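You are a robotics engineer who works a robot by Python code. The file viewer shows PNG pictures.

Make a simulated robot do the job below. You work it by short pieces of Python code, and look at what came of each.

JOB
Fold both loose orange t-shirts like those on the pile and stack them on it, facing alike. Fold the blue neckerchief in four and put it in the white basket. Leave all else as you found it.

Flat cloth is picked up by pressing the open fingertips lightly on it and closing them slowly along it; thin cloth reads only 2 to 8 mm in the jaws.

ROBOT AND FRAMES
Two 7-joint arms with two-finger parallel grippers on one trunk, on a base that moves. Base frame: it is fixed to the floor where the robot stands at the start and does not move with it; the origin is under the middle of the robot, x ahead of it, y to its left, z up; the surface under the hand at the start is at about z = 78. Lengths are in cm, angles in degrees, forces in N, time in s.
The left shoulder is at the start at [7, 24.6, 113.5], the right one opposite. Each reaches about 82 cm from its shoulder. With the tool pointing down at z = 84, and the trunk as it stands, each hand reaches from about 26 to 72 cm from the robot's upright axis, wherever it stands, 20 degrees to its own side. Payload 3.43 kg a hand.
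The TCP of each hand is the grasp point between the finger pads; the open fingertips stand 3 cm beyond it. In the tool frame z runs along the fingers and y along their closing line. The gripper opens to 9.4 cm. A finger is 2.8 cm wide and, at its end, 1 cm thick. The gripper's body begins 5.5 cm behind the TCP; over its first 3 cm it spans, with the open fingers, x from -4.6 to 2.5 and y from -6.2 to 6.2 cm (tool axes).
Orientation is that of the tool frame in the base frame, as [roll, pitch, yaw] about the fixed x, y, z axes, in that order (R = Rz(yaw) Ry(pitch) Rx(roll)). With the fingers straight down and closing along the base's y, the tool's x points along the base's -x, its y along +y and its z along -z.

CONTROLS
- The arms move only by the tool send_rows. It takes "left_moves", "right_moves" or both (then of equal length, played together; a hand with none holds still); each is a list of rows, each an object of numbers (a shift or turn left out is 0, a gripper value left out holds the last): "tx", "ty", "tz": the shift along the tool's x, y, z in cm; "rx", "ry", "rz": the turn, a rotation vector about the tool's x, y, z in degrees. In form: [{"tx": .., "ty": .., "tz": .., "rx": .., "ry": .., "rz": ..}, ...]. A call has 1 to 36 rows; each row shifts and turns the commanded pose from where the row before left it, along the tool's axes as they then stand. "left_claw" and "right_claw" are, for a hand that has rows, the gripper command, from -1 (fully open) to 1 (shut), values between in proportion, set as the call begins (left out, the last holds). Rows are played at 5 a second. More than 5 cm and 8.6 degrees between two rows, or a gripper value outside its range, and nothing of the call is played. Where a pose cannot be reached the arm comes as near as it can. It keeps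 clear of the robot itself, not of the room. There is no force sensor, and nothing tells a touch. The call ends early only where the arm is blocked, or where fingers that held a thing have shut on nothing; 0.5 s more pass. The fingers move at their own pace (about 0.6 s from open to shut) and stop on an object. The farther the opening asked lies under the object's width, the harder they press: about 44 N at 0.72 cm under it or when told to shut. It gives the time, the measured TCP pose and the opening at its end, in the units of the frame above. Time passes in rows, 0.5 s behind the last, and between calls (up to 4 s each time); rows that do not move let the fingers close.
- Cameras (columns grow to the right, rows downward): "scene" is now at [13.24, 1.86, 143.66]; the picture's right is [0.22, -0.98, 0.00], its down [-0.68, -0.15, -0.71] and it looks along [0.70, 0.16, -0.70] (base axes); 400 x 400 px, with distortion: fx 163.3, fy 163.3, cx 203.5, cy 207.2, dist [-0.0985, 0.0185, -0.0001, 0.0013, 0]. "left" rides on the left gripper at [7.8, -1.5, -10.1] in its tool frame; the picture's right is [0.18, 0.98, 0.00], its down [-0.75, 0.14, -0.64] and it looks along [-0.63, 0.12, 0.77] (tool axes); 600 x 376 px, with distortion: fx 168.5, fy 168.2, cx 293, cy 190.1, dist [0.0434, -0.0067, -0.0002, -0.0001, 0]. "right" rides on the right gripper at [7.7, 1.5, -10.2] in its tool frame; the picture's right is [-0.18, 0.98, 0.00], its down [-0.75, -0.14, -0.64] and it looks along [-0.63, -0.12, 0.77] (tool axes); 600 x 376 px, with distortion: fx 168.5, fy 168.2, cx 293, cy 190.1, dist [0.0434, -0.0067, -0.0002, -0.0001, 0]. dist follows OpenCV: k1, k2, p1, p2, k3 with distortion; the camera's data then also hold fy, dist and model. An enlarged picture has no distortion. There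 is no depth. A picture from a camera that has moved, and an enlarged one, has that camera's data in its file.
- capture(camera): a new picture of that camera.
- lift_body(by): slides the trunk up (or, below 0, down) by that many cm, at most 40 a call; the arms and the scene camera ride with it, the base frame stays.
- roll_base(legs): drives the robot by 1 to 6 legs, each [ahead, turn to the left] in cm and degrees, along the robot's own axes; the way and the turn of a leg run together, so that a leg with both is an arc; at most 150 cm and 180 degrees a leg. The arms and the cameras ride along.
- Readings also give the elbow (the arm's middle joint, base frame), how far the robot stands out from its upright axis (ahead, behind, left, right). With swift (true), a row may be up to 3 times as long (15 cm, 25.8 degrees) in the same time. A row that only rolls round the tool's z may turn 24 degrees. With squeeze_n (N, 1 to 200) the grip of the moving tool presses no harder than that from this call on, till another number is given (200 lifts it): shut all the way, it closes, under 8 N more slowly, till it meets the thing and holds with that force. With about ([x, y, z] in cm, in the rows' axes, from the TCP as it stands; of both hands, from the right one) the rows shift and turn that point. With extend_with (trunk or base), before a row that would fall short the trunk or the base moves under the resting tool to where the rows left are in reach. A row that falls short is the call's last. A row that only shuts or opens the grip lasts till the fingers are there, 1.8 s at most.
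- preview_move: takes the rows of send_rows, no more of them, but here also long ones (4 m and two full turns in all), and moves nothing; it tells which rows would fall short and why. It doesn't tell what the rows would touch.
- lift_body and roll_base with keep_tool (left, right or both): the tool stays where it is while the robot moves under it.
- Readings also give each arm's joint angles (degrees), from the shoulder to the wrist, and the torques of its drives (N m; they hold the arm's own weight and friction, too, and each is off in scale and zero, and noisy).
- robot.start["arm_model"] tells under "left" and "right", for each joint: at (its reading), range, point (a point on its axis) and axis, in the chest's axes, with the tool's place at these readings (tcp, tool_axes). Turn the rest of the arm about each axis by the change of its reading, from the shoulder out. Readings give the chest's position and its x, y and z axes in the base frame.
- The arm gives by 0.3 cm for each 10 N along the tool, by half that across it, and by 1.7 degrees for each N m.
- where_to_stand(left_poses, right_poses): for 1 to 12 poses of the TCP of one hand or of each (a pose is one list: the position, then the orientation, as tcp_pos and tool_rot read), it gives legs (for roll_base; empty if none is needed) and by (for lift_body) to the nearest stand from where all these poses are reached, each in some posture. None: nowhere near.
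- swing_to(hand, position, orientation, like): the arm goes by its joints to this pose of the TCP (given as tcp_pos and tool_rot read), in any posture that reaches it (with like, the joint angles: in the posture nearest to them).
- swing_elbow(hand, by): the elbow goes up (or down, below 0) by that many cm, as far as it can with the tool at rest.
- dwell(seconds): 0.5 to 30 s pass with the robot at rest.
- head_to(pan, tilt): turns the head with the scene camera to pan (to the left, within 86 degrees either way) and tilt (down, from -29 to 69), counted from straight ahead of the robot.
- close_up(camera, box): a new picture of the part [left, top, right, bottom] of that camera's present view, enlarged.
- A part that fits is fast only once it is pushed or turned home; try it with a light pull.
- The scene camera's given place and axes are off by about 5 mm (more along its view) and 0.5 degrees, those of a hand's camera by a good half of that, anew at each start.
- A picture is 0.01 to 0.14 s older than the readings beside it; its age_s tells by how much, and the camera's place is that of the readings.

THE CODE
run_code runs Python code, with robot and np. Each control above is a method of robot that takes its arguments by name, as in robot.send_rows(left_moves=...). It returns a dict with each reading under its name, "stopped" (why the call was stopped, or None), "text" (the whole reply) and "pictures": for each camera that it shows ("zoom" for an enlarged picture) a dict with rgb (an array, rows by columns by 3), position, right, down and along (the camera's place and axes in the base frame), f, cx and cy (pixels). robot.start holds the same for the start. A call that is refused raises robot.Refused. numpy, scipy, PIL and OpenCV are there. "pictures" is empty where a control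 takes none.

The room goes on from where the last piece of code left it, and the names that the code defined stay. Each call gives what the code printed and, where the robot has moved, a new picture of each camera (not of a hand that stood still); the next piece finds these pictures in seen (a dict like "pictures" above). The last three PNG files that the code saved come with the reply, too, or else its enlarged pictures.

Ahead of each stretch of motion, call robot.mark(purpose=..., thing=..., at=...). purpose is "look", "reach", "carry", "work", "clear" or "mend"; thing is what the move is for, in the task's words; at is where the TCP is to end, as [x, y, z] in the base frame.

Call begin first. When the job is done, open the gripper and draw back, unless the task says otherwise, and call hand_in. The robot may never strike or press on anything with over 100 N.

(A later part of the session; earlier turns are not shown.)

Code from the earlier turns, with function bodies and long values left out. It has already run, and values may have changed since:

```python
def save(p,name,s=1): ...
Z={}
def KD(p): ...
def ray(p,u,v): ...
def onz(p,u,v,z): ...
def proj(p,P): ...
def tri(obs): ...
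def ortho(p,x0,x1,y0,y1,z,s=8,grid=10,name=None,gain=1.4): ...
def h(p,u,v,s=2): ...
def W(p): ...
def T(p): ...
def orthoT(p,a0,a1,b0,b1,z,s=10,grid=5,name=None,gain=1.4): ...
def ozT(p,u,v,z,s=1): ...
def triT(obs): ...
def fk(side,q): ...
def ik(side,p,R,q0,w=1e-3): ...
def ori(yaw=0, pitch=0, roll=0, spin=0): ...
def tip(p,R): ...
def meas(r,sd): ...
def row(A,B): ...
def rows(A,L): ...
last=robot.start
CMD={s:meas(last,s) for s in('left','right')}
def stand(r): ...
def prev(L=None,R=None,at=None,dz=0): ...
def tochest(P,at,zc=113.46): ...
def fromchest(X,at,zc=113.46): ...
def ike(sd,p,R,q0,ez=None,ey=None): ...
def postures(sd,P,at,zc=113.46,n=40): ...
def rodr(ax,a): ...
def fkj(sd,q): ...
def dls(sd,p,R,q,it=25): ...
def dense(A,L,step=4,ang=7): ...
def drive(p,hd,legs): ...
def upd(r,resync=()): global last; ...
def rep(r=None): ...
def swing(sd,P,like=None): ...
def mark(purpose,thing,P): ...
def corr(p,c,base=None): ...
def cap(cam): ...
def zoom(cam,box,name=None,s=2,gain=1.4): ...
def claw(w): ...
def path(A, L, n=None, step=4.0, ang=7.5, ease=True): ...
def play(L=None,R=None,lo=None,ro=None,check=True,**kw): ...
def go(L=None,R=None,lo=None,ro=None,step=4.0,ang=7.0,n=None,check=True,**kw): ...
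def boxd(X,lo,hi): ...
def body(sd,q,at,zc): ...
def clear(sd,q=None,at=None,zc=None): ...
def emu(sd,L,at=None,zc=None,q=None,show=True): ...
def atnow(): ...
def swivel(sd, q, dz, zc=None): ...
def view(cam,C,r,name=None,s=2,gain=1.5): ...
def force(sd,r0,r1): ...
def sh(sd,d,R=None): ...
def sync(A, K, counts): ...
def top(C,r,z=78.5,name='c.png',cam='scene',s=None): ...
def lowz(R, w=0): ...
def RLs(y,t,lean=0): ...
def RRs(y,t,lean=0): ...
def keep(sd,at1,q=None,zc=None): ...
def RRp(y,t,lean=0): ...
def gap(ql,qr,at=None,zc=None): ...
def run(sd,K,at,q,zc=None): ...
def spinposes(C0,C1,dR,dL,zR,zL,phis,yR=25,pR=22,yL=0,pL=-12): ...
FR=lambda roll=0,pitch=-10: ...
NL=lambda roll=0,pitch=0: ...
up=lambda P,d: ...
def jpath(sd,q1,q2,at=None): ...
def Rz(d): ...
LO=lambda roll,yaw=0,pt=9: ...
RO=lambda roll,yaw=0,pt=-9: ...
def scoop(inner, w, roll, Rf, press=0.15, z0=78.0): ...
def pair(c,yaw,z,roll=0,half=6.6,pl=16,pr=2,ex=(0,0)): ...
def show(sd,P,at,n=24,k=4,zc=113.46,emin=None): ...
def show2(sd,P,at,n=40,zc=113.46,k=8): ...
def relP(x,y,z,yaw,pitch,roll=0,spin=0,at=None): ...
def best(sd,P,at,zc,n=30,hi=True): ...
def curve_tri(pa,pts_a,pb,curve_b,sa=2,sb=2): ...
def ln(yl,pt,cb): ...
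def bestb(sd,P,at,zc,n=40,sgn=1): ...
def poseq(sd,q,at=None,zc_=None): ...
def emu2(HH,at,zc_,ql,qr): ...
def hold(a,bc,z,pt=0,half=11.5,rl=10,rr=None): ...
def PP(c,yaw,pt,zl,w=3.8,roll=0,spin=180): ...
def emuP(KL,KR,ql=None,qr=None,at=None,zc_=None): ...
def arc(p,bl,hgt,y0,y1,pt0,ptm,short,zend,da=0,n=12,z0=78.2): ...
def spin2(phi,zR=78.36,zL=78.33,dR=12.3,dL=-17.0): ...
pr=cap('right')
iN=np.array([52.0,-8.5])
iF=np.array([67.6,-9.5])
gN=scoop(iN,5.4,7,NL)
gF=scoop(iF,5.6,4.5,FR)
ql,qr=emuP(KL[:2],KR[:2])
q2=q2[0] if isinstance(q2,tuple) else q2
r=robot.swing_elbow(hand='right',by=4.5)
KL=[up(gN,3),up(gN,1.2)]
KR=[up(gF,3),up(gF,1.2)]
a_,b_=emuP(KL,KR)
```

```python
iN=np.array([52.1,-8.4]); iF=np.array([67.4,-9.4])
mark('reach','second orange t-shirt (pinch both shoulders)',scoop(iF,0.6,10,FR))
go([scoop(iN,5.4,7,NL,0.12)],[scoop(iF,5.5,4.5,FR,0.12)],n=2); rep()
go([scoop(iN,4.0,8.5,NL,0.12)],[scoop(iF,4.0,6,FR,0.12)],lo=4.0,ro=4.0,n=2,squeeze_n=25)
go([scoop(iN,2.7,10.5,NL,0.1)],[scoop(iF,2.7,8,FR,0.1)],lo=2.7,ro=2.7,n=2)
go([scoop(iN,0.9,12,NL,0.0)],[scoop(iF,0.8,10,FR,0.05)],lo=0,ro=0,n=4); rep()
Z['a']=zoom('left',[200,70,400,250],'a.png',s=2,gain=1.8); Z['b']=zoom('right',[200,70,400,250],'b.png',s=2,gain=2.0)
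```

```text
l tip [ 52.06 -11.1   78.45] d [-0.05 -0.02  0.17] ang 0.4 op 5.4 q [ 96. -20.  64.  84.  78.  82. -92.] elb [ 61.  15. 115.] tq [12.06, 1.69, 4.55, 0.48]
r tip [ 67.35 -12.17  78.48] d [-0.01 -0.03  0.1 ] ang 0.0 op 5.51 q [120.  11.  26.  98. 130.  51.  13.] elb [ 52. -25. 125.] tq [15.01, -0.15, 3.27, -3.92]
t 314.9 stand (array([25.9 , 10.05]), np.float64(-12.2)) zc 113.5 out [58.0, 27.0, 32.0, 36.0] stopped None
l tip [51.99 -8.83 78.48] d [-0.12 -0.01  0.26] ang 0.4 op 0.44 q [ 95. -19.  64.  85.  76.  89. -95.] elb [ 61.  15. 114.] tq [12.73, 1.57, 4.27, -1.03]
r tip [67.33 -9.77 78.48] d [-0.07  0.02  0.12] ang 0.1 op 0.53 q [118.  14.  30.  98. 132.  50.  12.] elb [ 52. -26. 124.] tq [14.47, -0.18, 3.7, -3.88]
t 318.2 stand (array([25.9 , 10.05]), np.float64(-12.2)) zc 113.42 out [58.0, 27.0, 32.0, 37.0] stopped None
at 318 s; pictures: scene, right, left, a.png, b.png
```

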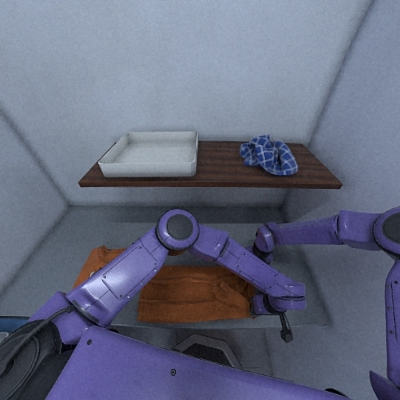

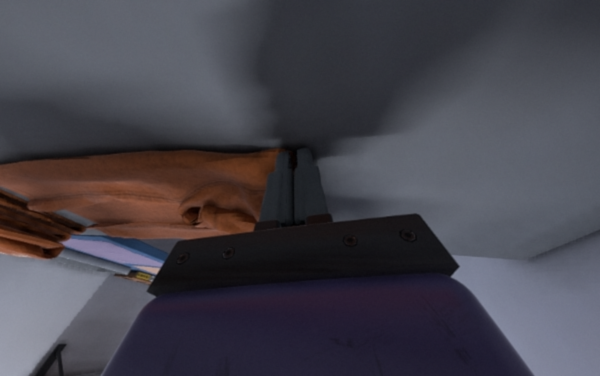

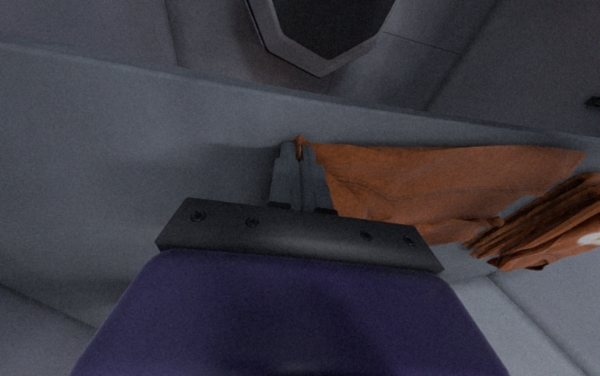

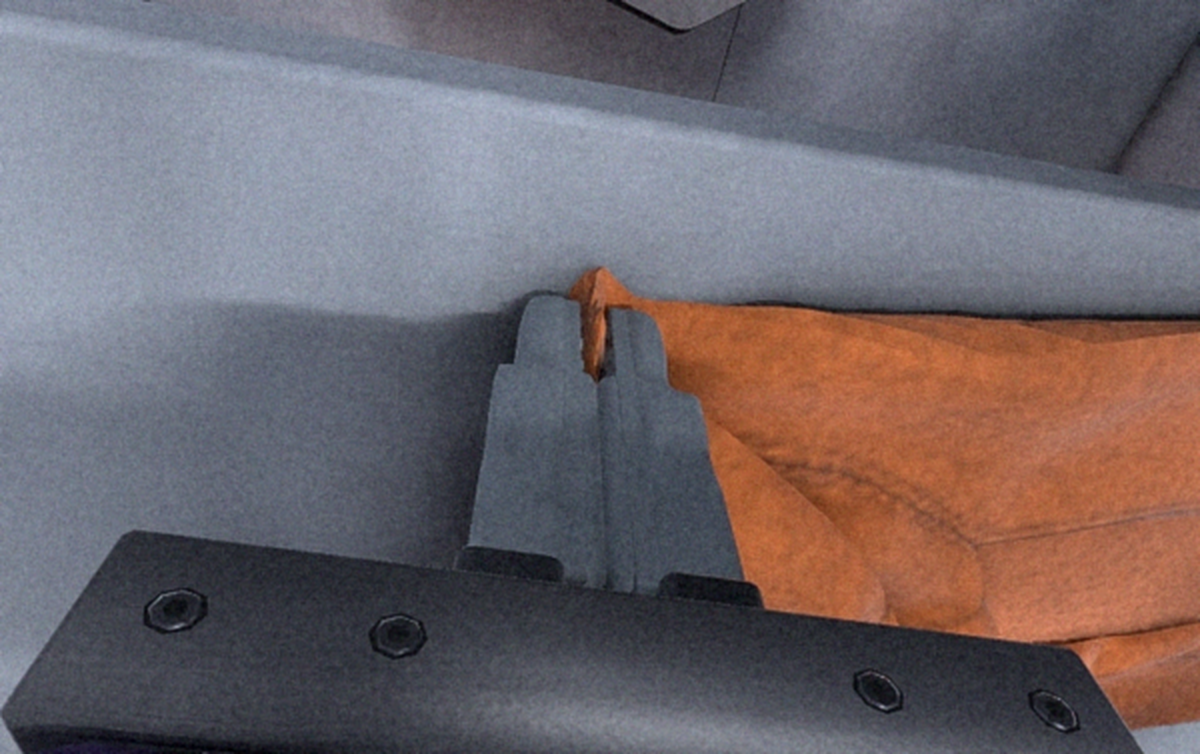

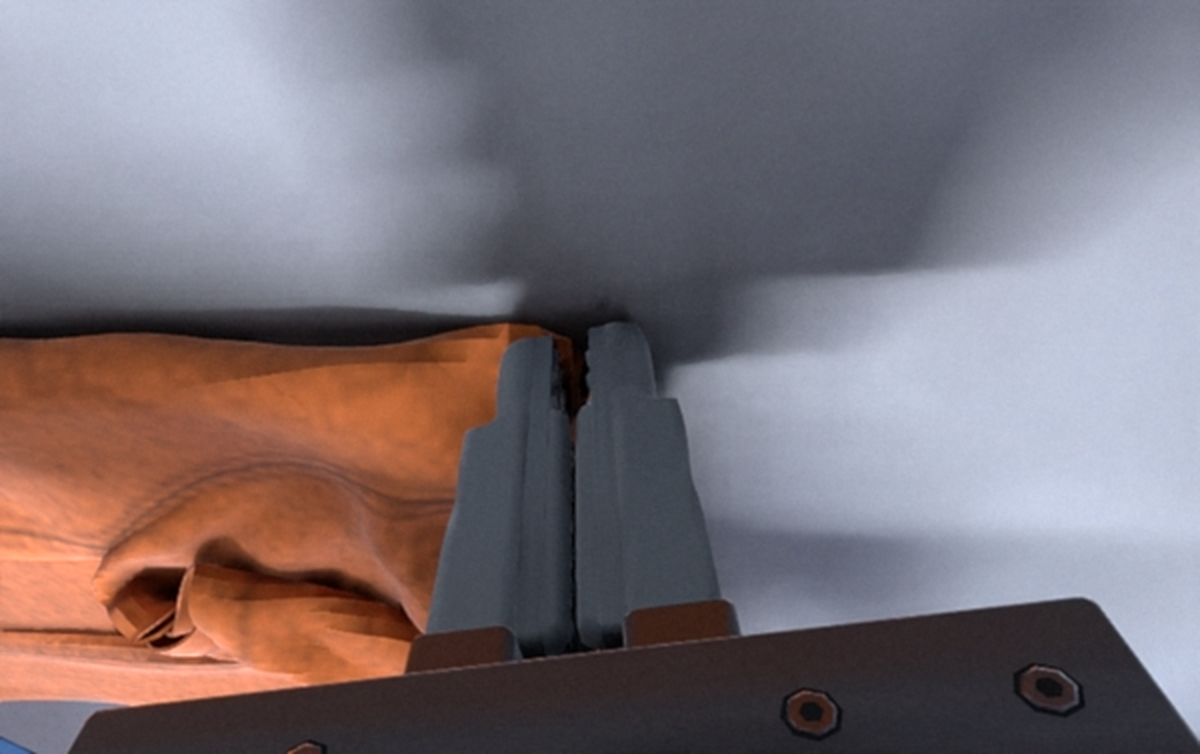

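```python
def halfarc(th,bN=-8.85,bF=-9.8,bl=9.5,H=13.5,short=0.0):
    t=np.radians(th); s=np.sin(t)
    roll=np.interp(th,[0,40,85,140,180],[11,6,-6,-22,-30])
    z=78.6+H*s+np.interp(th,[0,180],[0,1.9])
    pl=np.interp(th,[0,40,180],[0,8,6]); pr=np.interp(th,[0,40,140,180],[-10,5,4,-2])
    return tip([52.1,bl+(bN-bl)*np.cos(t),z],NL(roll,pl)),tip([67.4,bl+(bF-bl)*np.cos(t),z],FR(roll,pr))
A1=[halfarc(t) for t in [20,40,60,82]]
ql,qr=emuP([x[0] for x in A1],[x[1] for x in A1])
for hd in [-3,6,14,22]:
    ql,qr=emuP([A1[-1][0]],[A1[-1][1]],ql,qr,at=[25.9,10.05,hd])
A2=[halfarc(t) for t in [110,140,180]]
ql,qr=emuP([x[0] for x in A2],[x[1] for x in A2],ql,qr,at=[25.9,10.05,22])
```

```text
[52. -8. 83.] [102. -14.  70.  96.  74.  90. -89.] | [67. -9. 83.] [129.  13.  30. 108. 130.  43.  21.] gap 5.4 shelf 9.2 8.4 wall 4.3 [0.0, 0.0]
[52. -5. 88.] [109.  -7.  73. 109.  73.  91. -83.] | [67. -5. 88.] [139.   8.  32. 114. 130.  38.  32.] gap 4.4 shelf 9.2 8.2 wall 7.8 [0.0, 0.0]
[52.  0. 91.] [112.   7.  77. 125.  71.  89. -80.] | [67. -0. 91.] [143.  -1.  39. 110. 132.  47.  36.] gap 4.1 shelf 8.7 7.1 wall 13.0 [0.0, 0.0]
[52.  7. 93.] [112.  24.  79. 138.  69.  90. -82.] | [67.  7. 93.] [144. -14.  46.  99. 133.  58.  38.] gap 2.6 shelf 8.0 5.7 wall 14.5 [1.0, 0.0]
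[52.  7. 93.] [111.  18.  80. 135.  68.  86. -86.] | [67.  7. 93.] [148.  -7.  40. 108. 134.  54.  44.] gap 4.5 shelf 11.6 5.7 wall 15.1 [0.0, 0.0]
[52.  7. 93.] [110.  10.  81. 129.  69.  85. -93.] | [67.  7. 93.] [153.  -1.  34. 117. 135.  50.  48.] gap 5.0 shelf 15.3 5.7 wall 16.3 [0.0, 0.0]
[52.  7. 93.] [110.   4.  83. 124.  71.  84. -99.] | [67.  7. 93.] [157.   4.  27. 125. 135.  47.  52.] gap 5.4 shelf 18.6 5.7 wall 17.8 [0.0, 0.0]
[52.  7. 93.] [ 110.   -3.   84.  118.   72.   83. -105.] | [67.  7. 93.] [163.   8.  20. 133. 135.  45.  55.] gap 5.7 shelf 22.1 5.7 wall 19.8 [0.0, 0.0]
[52. 16. 92.] [ 106.   23.   80.  134.   70.   75. -112.] | [67. 16. 92.] [152.  -7.  31. 113. 138.  60.  56.] gap 5.8 shelf 23.0 6.4 wall 19.8 [0.0, 0.0]
[52. 24. 89.] [ 100.   47.   72.  140.   70.   64. -129.] | [67. 24. 89.] [132. -17.  36.  87. 125.  80.  58.] gap 6.1 shelf 23.4 7.9 wall 19.8 [0.0, 0.0]
[52. 28. 80.] [  89.   58.   63.  133.   73.   50. -147.] | [67. 29. 80.] [ 98. -20.  46.  55.  91. 108.  48.] gap 6.9 shelf 26.5 9.0 wall 19.8 [0.0, 0.0]
at 318 s; pictures: none, as the robot has not moved
```

```python
A1=[halfarc(t) for t in [20,40,58,72]]
ql,qr=emuP([x[0] for x in A1],[x[1] for x in A1])
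for hd in [-3,6,14,21]:
    ql,qr=emuP([A1[-1][0]],[A1[-1][1]],ql,qr,at=[25.9,10.05,hd])
A2=[halfarc(t) for t in [110,140,180]]
ql,qr=emuP([x[0] for x in A2],[x[1] for x in A2],ql,qr,at=[25.9,10.05,21])
ql,qr=emuP([tip([52.1,34,80.6],NL(-20,6))],[tip([67.4,34,80.6],FR(-20,0))],ql,qr,at=[25.9,10.05,21])
```

```text
[52. -8. 83.] [102. -14.  70.  96.  74.  90. -89.] | [67. -9. 83.] [129.  13.  30. 108. 130.  43.  21.] gap 5.4 shelf 9.2 8.4 wall 4.3 [0.0, 0.0]
[52. -5. 88.] [109.  -7.  73. 109.  73.  91. -83.] | [67. -5. 88.] [139.   8.  32. 114. 130.  38.  32.] gap 4.4 shelf 9.2 8.2 wall 7.8 [0.0, 0.0]
[52. -0. 91.] [112.   6.  76. 123.  71.  89. -80.] | [67. -1. 91.] [143.  -0.  38. 110. 132.  46.  36.] gap 4.1 shelf 8.7 7.2 wall 12.4 [0.0, 0.0]
[52.  4. 92.] [114.  17.  77. 134.  70.  87. -78.] | [67.  4. 92.] [144.  -8.  43. 105. 133.  53.  38.] gap 4.0 shelf 8.7 6.3 wall 14.5 [0.0, 0.0]
[52.  4. 92.] [113.   9.  79. 128.  71.  86. -85.] | [67.  4. 92.] [149.  -1.  37. 114. 134.  49.  43.] gap 4.6 shelf 12.0 6.3 wall 15.1 [0.0, 0.0]
[52.  4. 92.] [112.   1.  80. 122.  72.  85. -92.] | [67.  4. 92.] [154.   5.  30. 123. 134.  45.  47.] gap 5.1 shelf 15.4 6.3 wall 16.3 [0.0, 0.0]
[52.  4. 92.] [112.  -5.  82. 116.  73.  84. -98.] | [67.  4. 92.] [160.   9.  22. 131. 134.  42.  51.] gap 5.4 shelf 18.6 6.3 wall 17.5 [0.0, 0.0]
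[52.  4. 92.] [ 112.  -11.   83.  112.   74.   84. -104.] | [67.  4. 92.] [165.  12.  14. 137. 133.  40.  53.] gap 5.6 shelf 21.5 6.3 wall 18.1 [0.0, 0.0]
[52. 16. 92.] [ 108.   23.   79.  135.   72.   73. -111.] | [67. 16. 92.] [152.  -8.  31. 112. 138.  60.  56.] gap 5.7 shelf 23.0 6.4 wall 19.6 [0.0, 0.0]
[52. 24. 89.] [ 103.   48.   69.  141.   71.   63. -128.] | [67. 24. 89.] [132. -18.  37.  86. 124.  81.  57.] gap 6.1 shelf 23.4 7.9 wall 19.6 [0.0, 0.0]
[52. 28. 80.] [  91.   59.   60.  134.   73.   48. -146.] | [67. 29. 80.] [ 95. -19.  51.  52.  83. 113.  46.] gap 6.9 shelf 26.5 9.2 wall 19.6 [0.0, 0.0]
[52. 34. 81.] [  98.   64.   56.  135.   68.   58. -150.] | [67. 34. 81.] [ 91. -20.  59.  48.  77. 107.  51.] gap 6.7 shelf 25.8 9.9 wall 19.6 [0.0, 0.0]
at 318 s; pictures: none, as the robot has not moved
```

```python
A1=[halfarc(t) for t in np.linspace(0,78,10)[1:]]
mark('work','second orange t-shirt (fold in half)',halfarc(180)[1])
play([x[0] for x in A1],[x[1] for x in A1]); rep()
Z['c']=zoom('scene',[125,230,285,345],'c.png',s=2,gain=1.9)
Z['a']=zoom('left',[130,0,470,230],'a.png',s=2,gain=1.8); Z['b']=zoom('right',[130,0,470,230],'b.png',s=2,gain=2.0)
```

```text
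l tip [52.03  5.66 92.61] d [-0.08 -0.03 -0.02] ang 0.1 op 0.46 q [114.  22.  77. 139.  69.  86. -78.] elb [ 65.  35. 125.] tq [11.8, 1.55, 5.16, -1.26]
r tip [67.32  5.47 92.64] d [-0.09 -0.03  0.01] ang 0.2 op 0.53 q [143. -10.  46. 102. 131.  56.  40.] elb [ 47. -12. 135.] tq [12.35, 6.27, 1.91, -6.84]
t 320.8 stand (array([25.9 , 10.05]), np.float64(-12.2)) zc 113.57 out [50.0, 27.0, 40.0, 31.0] stopped None
at 321 s; pictures: scene, right, left, c.png, a.png, b.png
```

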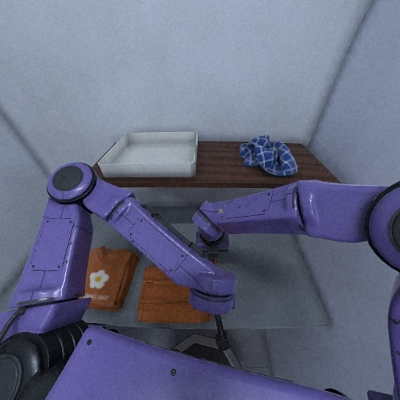

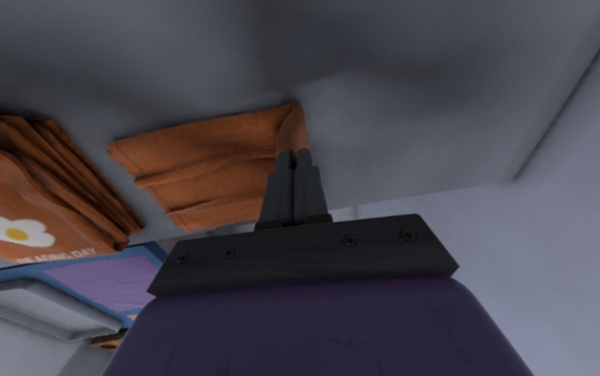

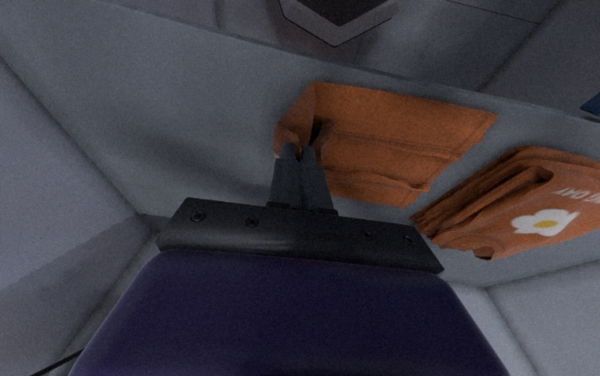

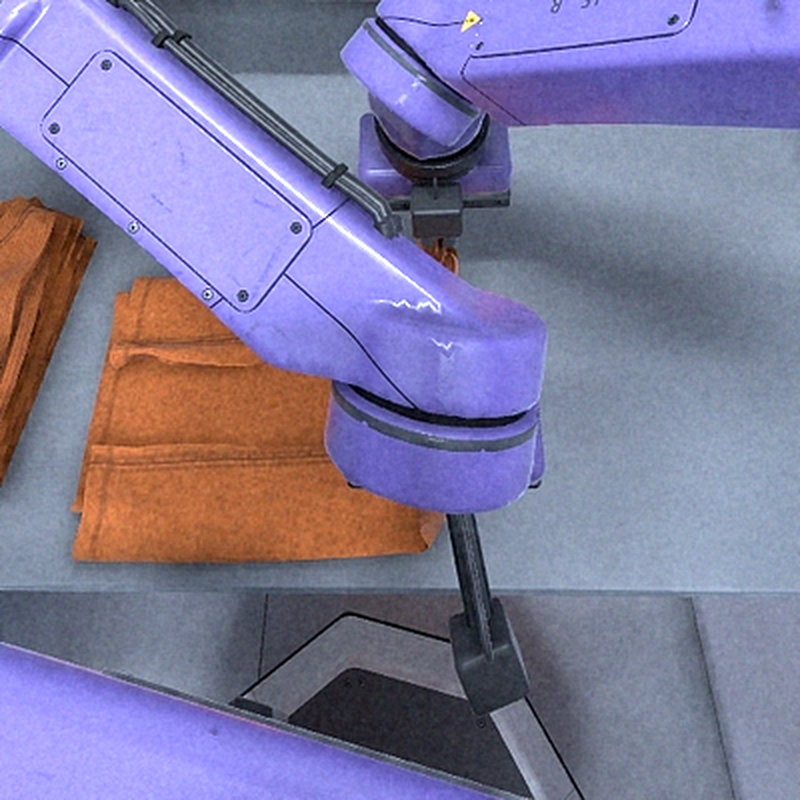

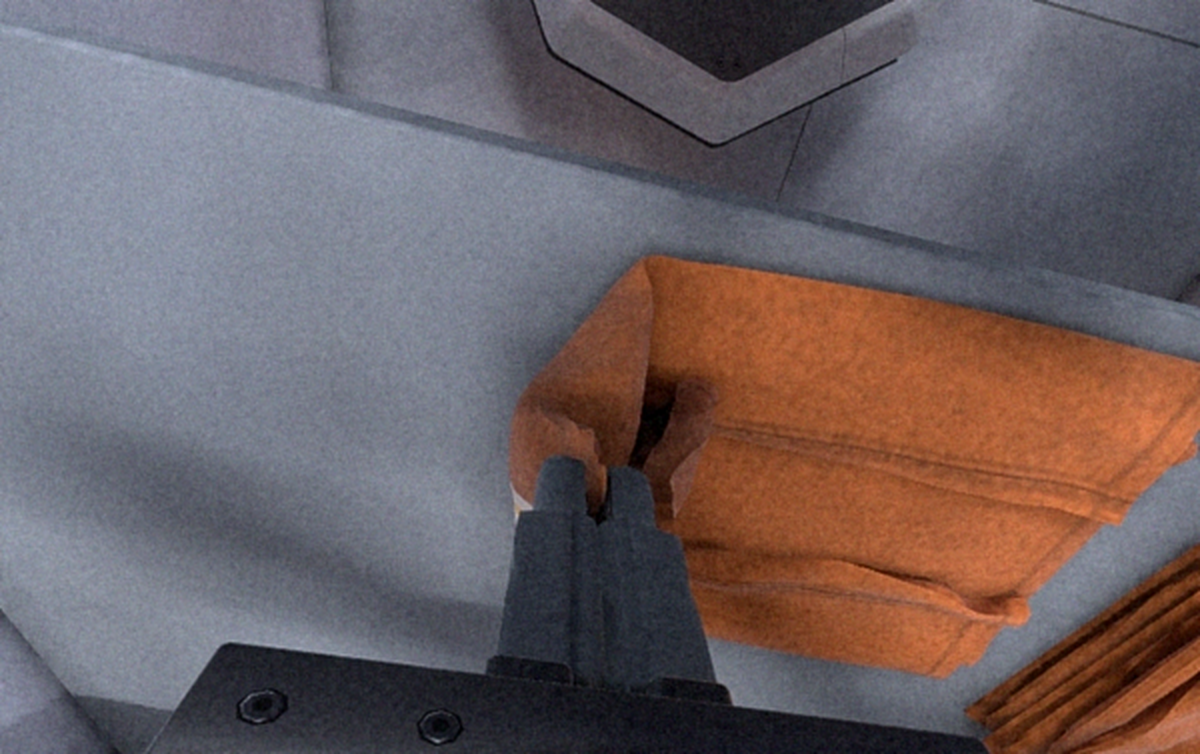

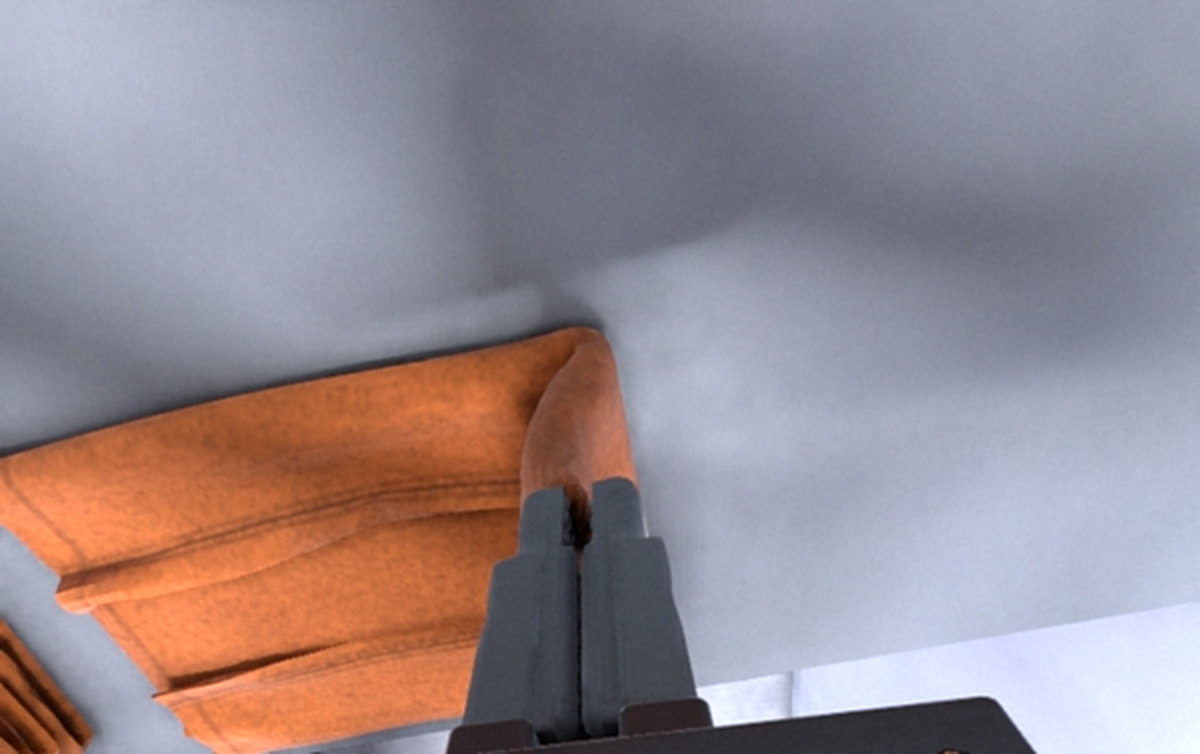

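```python
r=robot.roll_base(legs=[[0,37.2]],keep_tool='both'); upd(r); rep(); print(r['text'][-420:-200])
A2=[halfarc(t) for t in [100,120,140,160,180]]
emuP([x[0] for x in A2],[x[1] for x in A2]);
top([60,22],17,78.5,'c.png')
```

```text
l tip [52.08  5.59 92.62] d [-0.03 -0.11 -0.01] ang 0.3 op 0.46 q [113.   7.  80. 127.  72.  84. -91.] elb [ 58.  38. 124.] tq [12.2, 2.2, 5.53, -1.99]
r tip [67.34  5.35 92.61] d [-0.06 -0.14 -0.02] ang 0.1 op 0.53 q [151.   2.  34. 118. 131.  50.  49.] elb [ 51. -12. 138.] tq [12.01, 4.01, 1.51, -5.94]
t 324.7 stand (array([25.95, 10.21]), np.float64(4.6000000000000005)) zc 113.5 out [50.0, 27.0, 32.0, 31.0] stopped None
.3, 118.4, 131.0, 49.6, 49.2]
right_joint torques: [12.01, 4.01, 1.51, -5.94, -0.27, 0.05, -0.09]
right_elbow: [49.6, -16.2, 137.8]
trunk travel left (down, up): [-71.5, 12.5]
robot x, y, heading: [26.69, 8.1, -0.0]
stan
[52. 13. 93.] [110.  27.  79. 139.  69.  82. -98.] | [67. 13. 93.] [147. -11.  41. 103. 133.  62.  50.] gap 3.6 shelf 16.4 5.8 wall 16.2 [0.9, 0.0]
[52. 19. 92.] [  52.   36.  120.  139.   29.  130. -142.] | [67. 19. 92.] [133. -18.  48.  86. 117.  80.  53.] gap -0.5 shelf 17.2 6.9 wall 16.2 [3.5, 0.0]
[52. 24. 89.] [  29.   51.  139.  139.   39.  117. -157.] | [67. 24. 89.] [101. -20.  70.  65.  65. 117.  46.] gap -1.8 shelf 15.6 7.9 wall 16.2 [4.4, 0.0]
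[52. 27. 85.] [  17.   71.  142.  139.   60.   84. -159.] | [67. 28. 85.] [ 79. -20.  87.  58.  28. 134.  35.] gap 1.3 shelf 19.1 9.3 wall 16.2 [3.8, 2.3]
[52. 28. 80.] [   4.   80.  143.  139.   66.   62. -159.] | [67. 29. 80.] [ 70. -20.  91.  55.  18. 134.  31.] gap 4.2 shelf 24.4 12.3 wall 16.2 [2.2, 4.2]
at 325 s; pictures: scene, c.png
```

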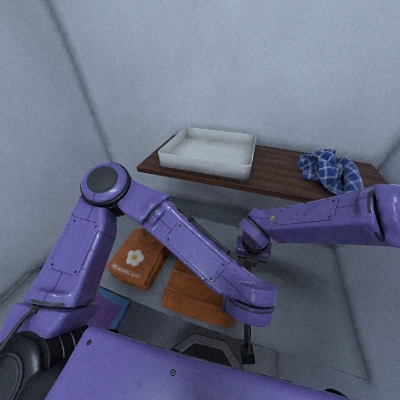

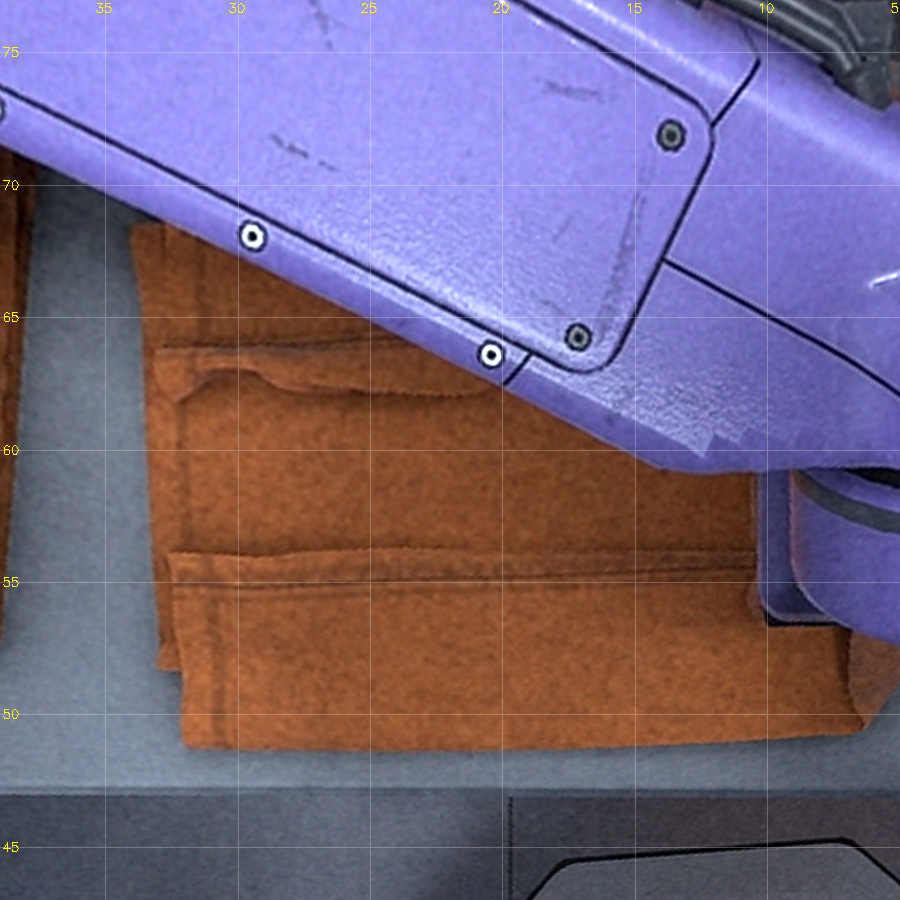

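```python
print(r['text']); print(r['stopped'])
```

```text
t: 324.7
left_tcp_pos: [51.98, 1.63, 95.59]
left_tool_rot: [-176.1, 7.6, 175.5]
left_opening: 0.46
left_joint angles: [113.1, 7.2, 80.0, 126.8, 71.9, 83.5, -90.6]
left_joint torques: [12.2, 2.2, 5.53, -1.99, 0.16, -0.04, 0.11]
left_elbow: [60.6, 33.2, 124.4]
right_tcp_pos: [67.33, 0.16, 95.59]
right_tool_rot: [176.0, -4.6, -4.6]
right_opening: 0.53
right_joint angles: [151.3, 2.3, 34.3, 118.4, 131.0, 49.6, 49.2]
right_joint torques: [12.01, 4.01, 1.51, -5.94, -0.27, 0.05, -0.09]
right_elbow: [49.6, -16.2, 137.8]
trunk travel left (down, up): [-71.5, 12.5]
robot x, y, heading: [26.69, 8.1, -0.0]
stands out: [50.0, 27.0, 32.0, 31.0]
chest position: [26.58, 7.93, 113.5]
chest axes: [[1.0, -0.0023, -0.0001], [0.0023, 1.0, 0.0002], [0.0001, -0.0002, 1.0]]
head pan, tilt: [12.7, 44.4]
cut short: leg 1
None
at 325 s; pictures: none, as the robot has not moved
```

```python
def halfarc(th,bN=-8.85,bF=-9.8,bl=9.5,H=13.5):
    t=np.radians(th); s=np.sin(t)
    roll=np.interp(th,[0,40,85,105,140,180],[11,6,-6,-8,-20,-28])
    z=78.6+H*s+np.interp(th,[0,180],[0,1.9])
    pl=np.interp(th,[0,40,78,100,180],[0,8,7.5,1,3]); pr=np.interp(th,[0,40,78,100,140,180],[-10,5,4.6,-1,-1,-3])
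    return tip([52.1,bl+(bN-bl)*np.cos(t),z],NL(roll,pl)),tip([67.4,bl+(bF-bl)*np.cos(t),z],FR(roll,pr))
A1=[halfarc(t) for t in [90,104]]
ql,qr=emuP([x[0] for x in A1],[x[1] for x in A1])
for hd in [12,20,28]:
    ql,qr=emuP([A1[-1][0]],[A1[-1][1]],ql,qr,at=[25.9,10.2,hd])
A2=[halfarc(t) for t in [120,140,160,180]]
ql,qr=emuP([x[0] for x in A2],[x[1] for x in A2],ql,qr,at=[25.9,10.2,28])
print(robot.preview_move(left_moves=rows(CMD['left'],[x[0] for x in A1]),right_moves=rows(CMD['right'],[x[1] for x in A1]))['text'])
```

```text
[52.  9. 93.] [112.  18.  80. 133.  74.  81. -95.] | [67.  9. 93.] [147.  -3.  38. 109. 133.  59.  46.] gap 4.9 shelf 15.7 5.7 wall 16.2 [0.0, 0.0]
[52. 14. 93.] [ 111.   30.   77.  139.   76.   80. -102.] | [67. 14. 93.] [142.  -9.  42.  99. 134.  66.  44.] gap 4.8 shelf 17.5 4.7 wall 16.2 [0.0, 0.0]
[52. 14. 93.] [ 110.   23.   79.  133.   77.   80. -107.] | [67. 14. 93.] [146.  -3.  37. 107. 135.  62.  48.] gap 5.2 shelf 20.6 4.7 wall 17.6 [0.0, 0.0]
[52. 14. 93.] [ 109.   15.   80.  127.   79.   80. -114.] | [67. 14. 93.] [150.   3.  31. 115. 135.  59.  52.] gap 5.7 shelf 20.8 4.7 wall 19.4 [0.0, 0.0]
[52. 14. 93.] [ 109.    7.   81.  121.   80.   80. -120.] | [67. 14. 93.] [155.   8.  24. 123. 135.  56.  56.] gap 5.9 shelf 20.8 4.7 wall 21.7 [0.0, 0.0]
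[52. 19. 92.] [ 106.   21.   78.  128.   79.   74. -125.] | [67. 19. 92.] [147.  -1.  29. 111. 136.  63.  56.] gap 6.0 shelf 21.0 4.9 wall 21.7 [0.0, 0.0]
[52. 24. 89.] [ 101.   35.   73.  131.   78.   67. -135.] | [67. 24. 89.] [136. -13.  30.  94. 136.  74.  54.] gap 6.2 shelf 21.7 6.2 wall 21.7 [0.0, 0.0]
[52. 27. 85.] [  96.   43.   68.  130.   78.   61. -143.] | [67. 28. 85.] [124. -18.  29.  80. 130.  82.  53.] gap 6.4 shelf 23.1 7.6 wall 21.7 [0.0, 0.0]
[52. 28. 80.] [  89.   46.   65.  127.   78.   54. -149.] | [67. 29. 80.] [111. -20.  30.  68. 121.  90.  52.] gap 6.6 shelf 25.4 8.3 wall 21.7 [0.0, 0.0]
every row is in reach
at 325 s; pictures: scene
```

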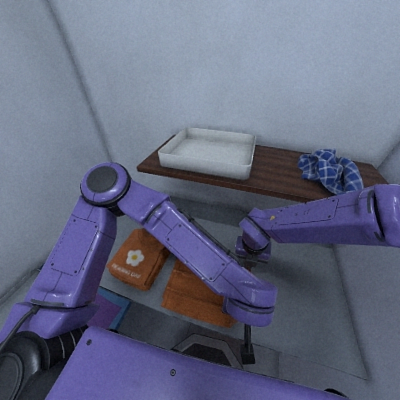

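```python
A1=[halfarc(t) for t in [87,96,104]]
play([x[0] for x in A1],[x[1] for x in A1])
r=robot.roll_base(legs=[[0,23.6]],keep_tool='both'); upd(r); rep(); print(r['text'][-60:])
A2=[halfarc(t) for t in [120,140,160,180]]
emuP([x[0] for x in A2],[x[1] for x in A2]);
```

```text
l tip [52.06 13.89 92.8 ] d [-0.05 -0.07  0.  ] ang 0.4 op 0.46 q [ 109.    7.   81.  121.   80.   80. -120.] elb [ 45.  49. 123.] tq [13.69, 2.45, 6.36, -1.34]
r tip [67.35 14.05 92.76] d [-0.06 -0.12 -0.04] ang 0.2 op 0.53 q [155.   9.  24. 124. 134.  56.  56.] elb [ 58.  -4. 138.] tq [10.95, 0.62, 1.67, -5.3]
t 331.1 stand (array([25.78, 10.21]), np.float64(28.3)) zc 113.46 out [48.0, 27.0, 32.0, 34.0] stopped None
7, 0.0001], [0.0002, 0.0, 1.0]]
head pan, tilt: [12.7, 44.4]
[52. 19. 92.] [ 106.   20.   78.  127.   80.   74. -126.] | [67. 19. 92.] [147.  -0.  29. 111. 136.  63.  56.] gap 6.1 shelf 21.0 4.9 wall 21.8 [0.0, 0.0]
[52. 24. 89.] [ 101.   35.   73.  131.   79.   67. -135.] | [67. 24. 89.] [136. -12.  30.  94. 135.  74.  54.] gap 6.2 shelf 21.7 6.2 wall 21.8 [0.0, 0.0]
[52. 27. 85.] [  96.   43.   68.  130.   78.   61. -144.] | [67. 28. 85.] [125. -19.  27.  80. 134.  81.  51.] gap 6.4 shelf 23.1 7.7 wall 21.8 [0.0, 0.0]
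[52. 28. 80.] [  89.   45.   65.  126.   78.   54. -150.] | [67. 29. 80.] [111. -20.  29.  68. 122.  89.  52.] gap 6.6 shelf 25.4 8.3 wall 21.8 [0.0, 0.0]
at 331 s; pictures: scene, right, left
```

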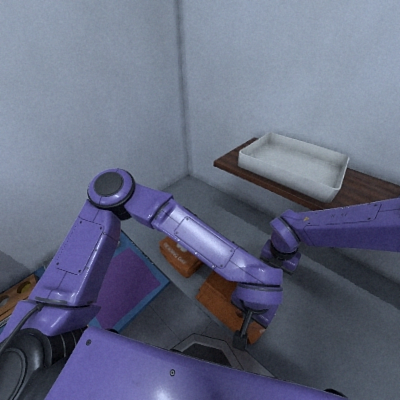

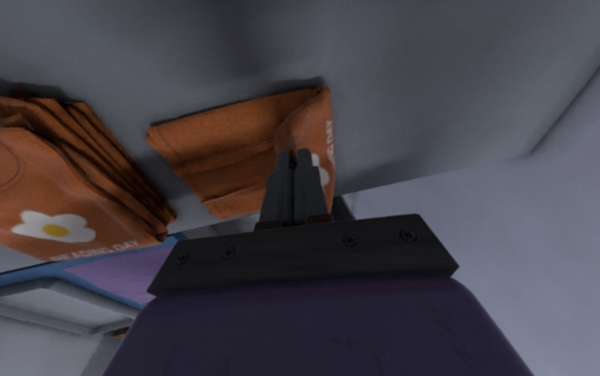

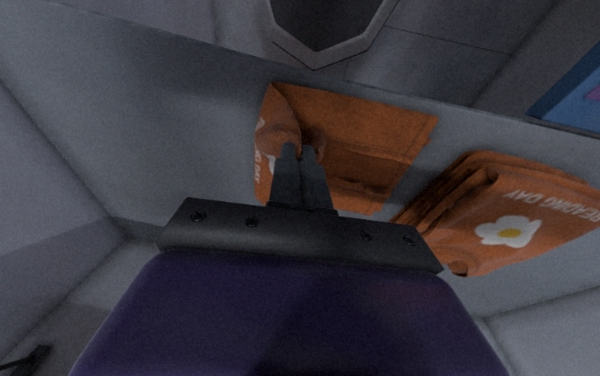

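```python
A2=[halfarc(t,bl=9.5-0.15*(t-104)/76) for t in np.linspace(104,180,9)[1:]]
play([x[0] for x in A2],[x[1] for x in A2]); rep()
top([60,22],17,79.5,'c.png')
Z['a']=zoom('left',[130,0,470,230],'a.png',s=2,gain=1.8); Z['b']=zoom('right',[130,0,470,230],'b.png',s=2,gain=2.0)
```

```text
l tip [52.15 27.5  80.56] d [ 0.04 -0.07  0.07] ang 0.7 op 0.44 q [  90.   45.   65.  127.   77.   54. -148.] elb [ 31.  62. 112.] tq [13.03, -0.15, 5.7, 2.91]
r tip [67.37 28.43 80.5 ] d [-0.04 -0.08  0.  ] ang 0.3 op 0.53 q [109. -15.  36.  69. 111.  92.  55.] elb [ 63.  12. 120.] tq [16.86, 2.48, 2.63, -5.11]
t 334.0 stand (array([25.78, 10.21]), np.float64(28.3)) zc 113.44 out [58.0, 27.0, 50.0, 31.0] stopped None
at 334 s; pictures: scene, right, left, c.png, a.png, b.png
```

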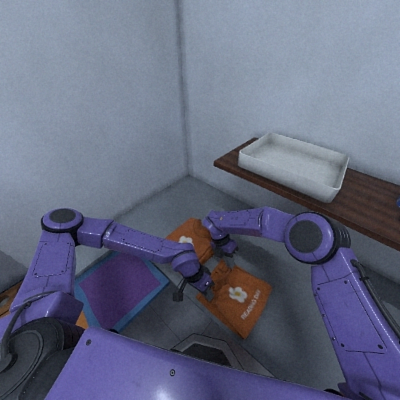

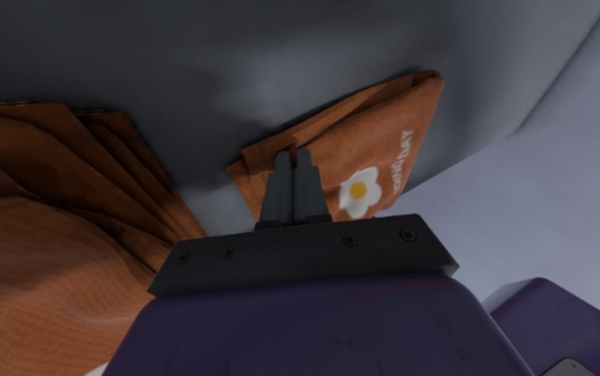

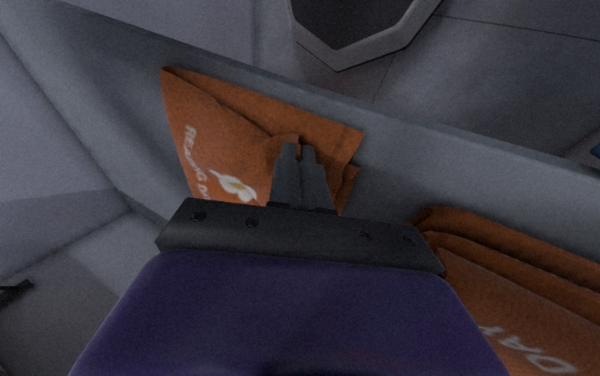

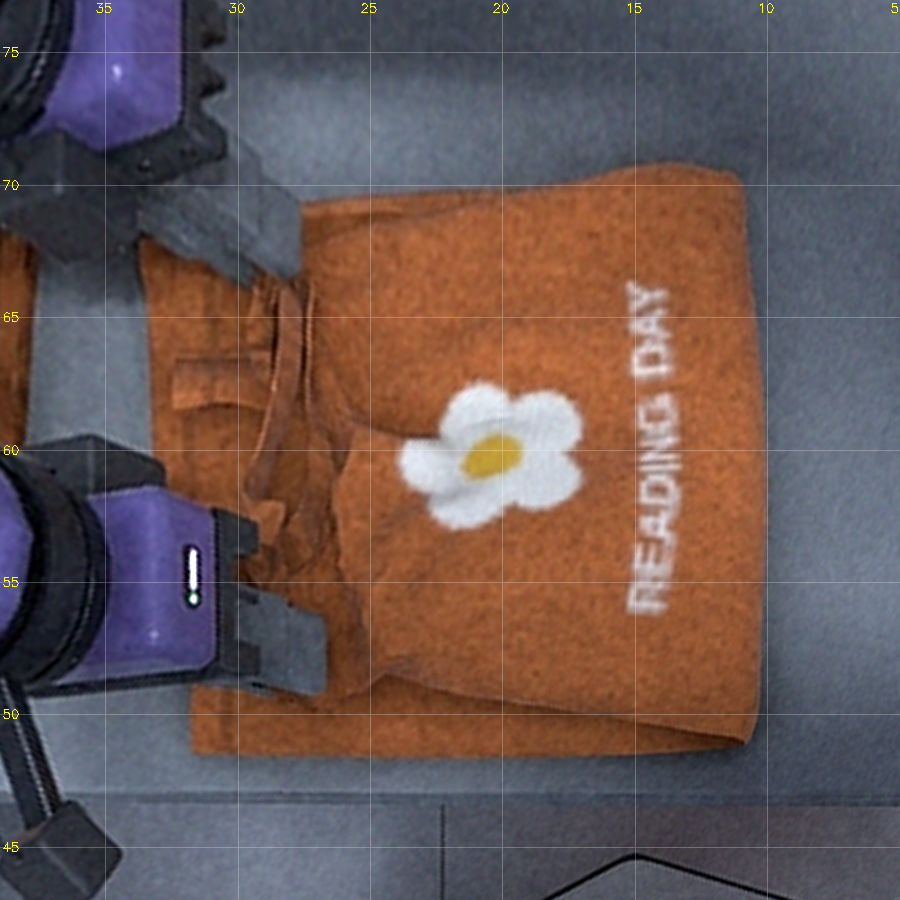

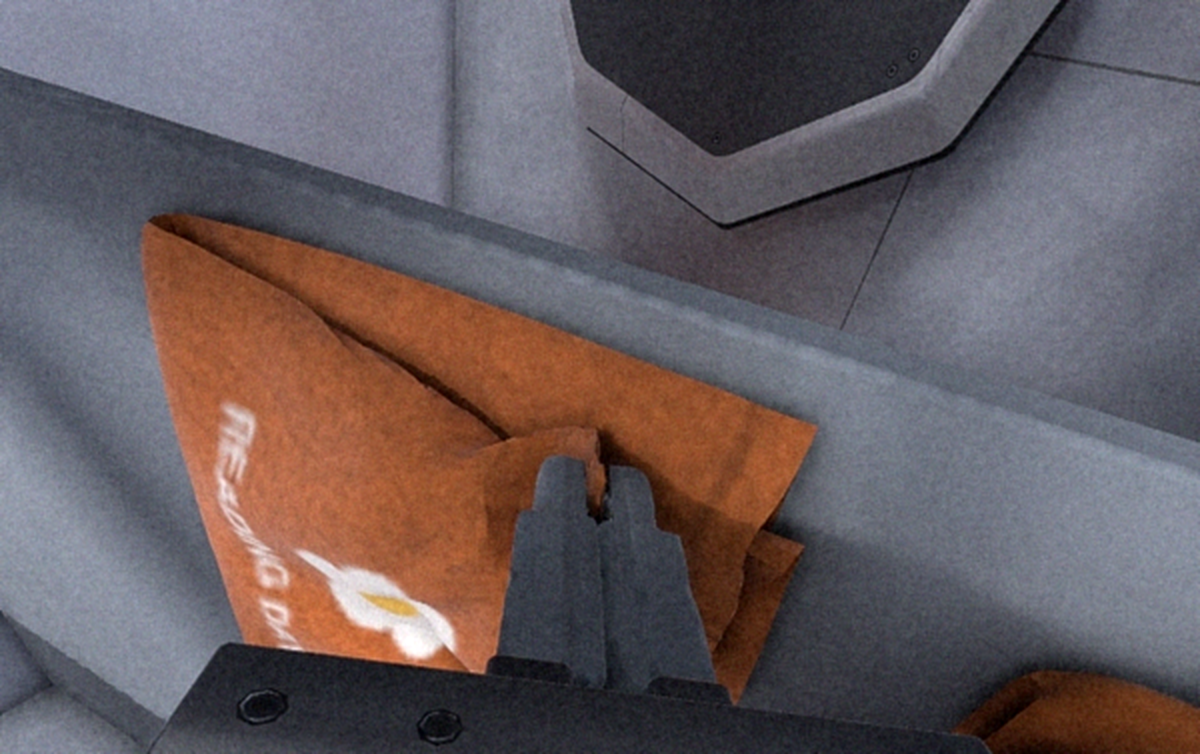

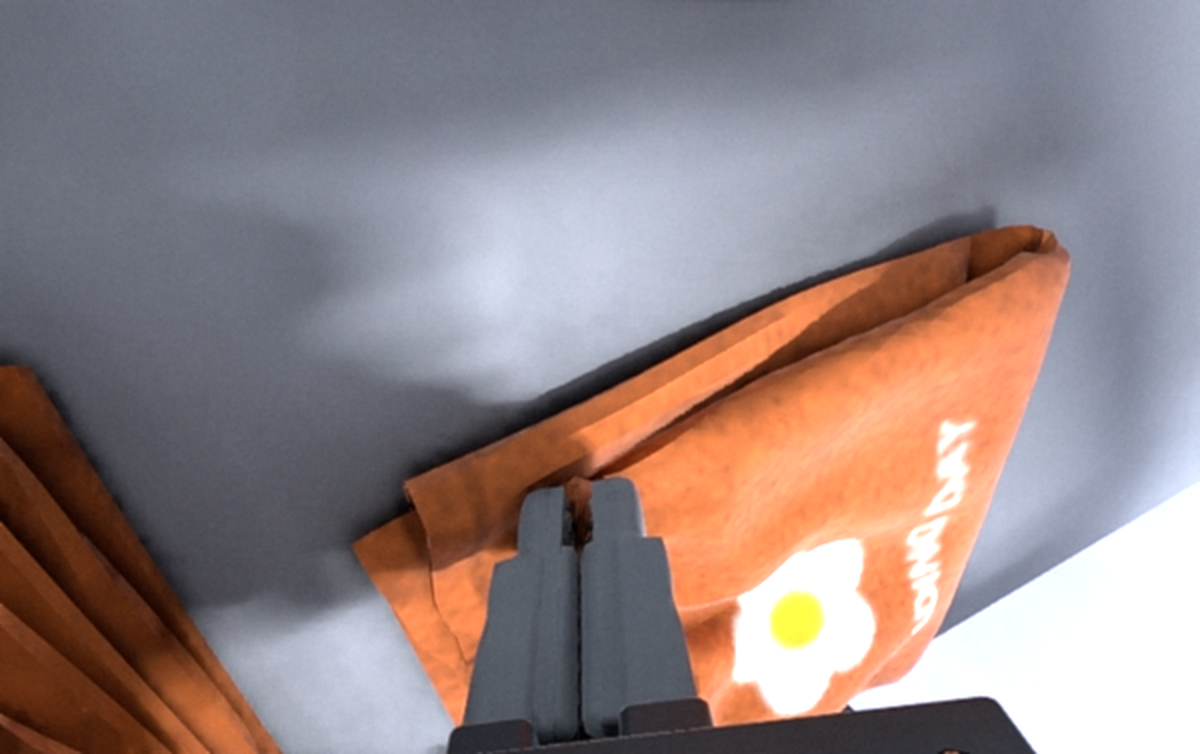

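```python
def two(aN,aF,bN,bF,z,roll,pl=3,pr=-3): return tip([aN,bN,z],NL(roll,pl)),tip([aF,bF,z],FR(roll,pr))
s0=two(51.2,67.6,27.7,28.6,80.3,-26)
go([s0[0]],[s0[1]],n=2)
K=[two(51.2,67.6,28.6,29.5,80.3,-22),two(51.3,67.6,34.0,34.8,80.2,-10),two(51.8,67.2,34.2,34.8,84,-8)]
emuP([k[0] for k in K],[k[1] for k in K])
mark('clear','second orange t-shirt (collar end)',K[-1][1])
play(sync(CMD['left'],[k[0] for k in K],[2,4,2]),sync(CMD['right'],[k[1] for k in K],[2,4,2]),lo=3,ro=3); rep()
top([60,22],17,79.3,'c.png')
Z['a']=zoom('left',[100,0,440,230],'a.png',s=2,gain=1.8); Z['b']=zoom('right',[200,0,540,230],'b.png',s=2,gain=2.0)
```

```text
[51. 29. 80.] [  93.   44.   63.  129.   71.   58. -143.] | [68. 30. 80.] [108.  -9.  41.  73. 107.  87.  60.] gap 7.8 shelf 25.8 6.0 wall 21.8 [0.0, 0.0]
[51. 34. 80.] [ 100.   44.   58.  130.   64.   66. -142.] | [68. 35. 80.] [106.  -7.  46.  71. 107.  77.  65.] gap 7.8 shelf 25.3 5.7 wall 21.8 [0.0, 0.0]
[52. 34. 84.] [ 105.   44.   61.  131.   68.   71. -144.] | [67. 35. 84.] [111.  -4.  48.  76. 108.  77.  66.] gap 7.0 shelf 23.4 5.4 wall 21.8 [0.0, 0.0]
l tip [51.76 34.16 84.13] d [-0.05 -0.06  0.13] ang 0.5 op 3.04 q [ 106.   44.   61.  132.   68.   72. -143.] elb [ 31.  62. 118.] tq [13.92, -0.04, 5.45, 0.89]
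r tip [67.15 34.77 84.03] d [-0.06 -0.03  0.03] ang 0.3 op 3.02 q [112.  -4.  49.  76. 107.  78.  66.] elb [ 66.   8. 122.] tq [16.68, 2.13, 4.75, -4.97]
t 337.5 stand (array([25.78, 10.21]), np.float64(28.3)) zc 113.3 out [58.0, 27.0, 50.0, 31.0] stopped None
at 337 s; pictures: scene, right, left, c.png, a.png, b.png
```

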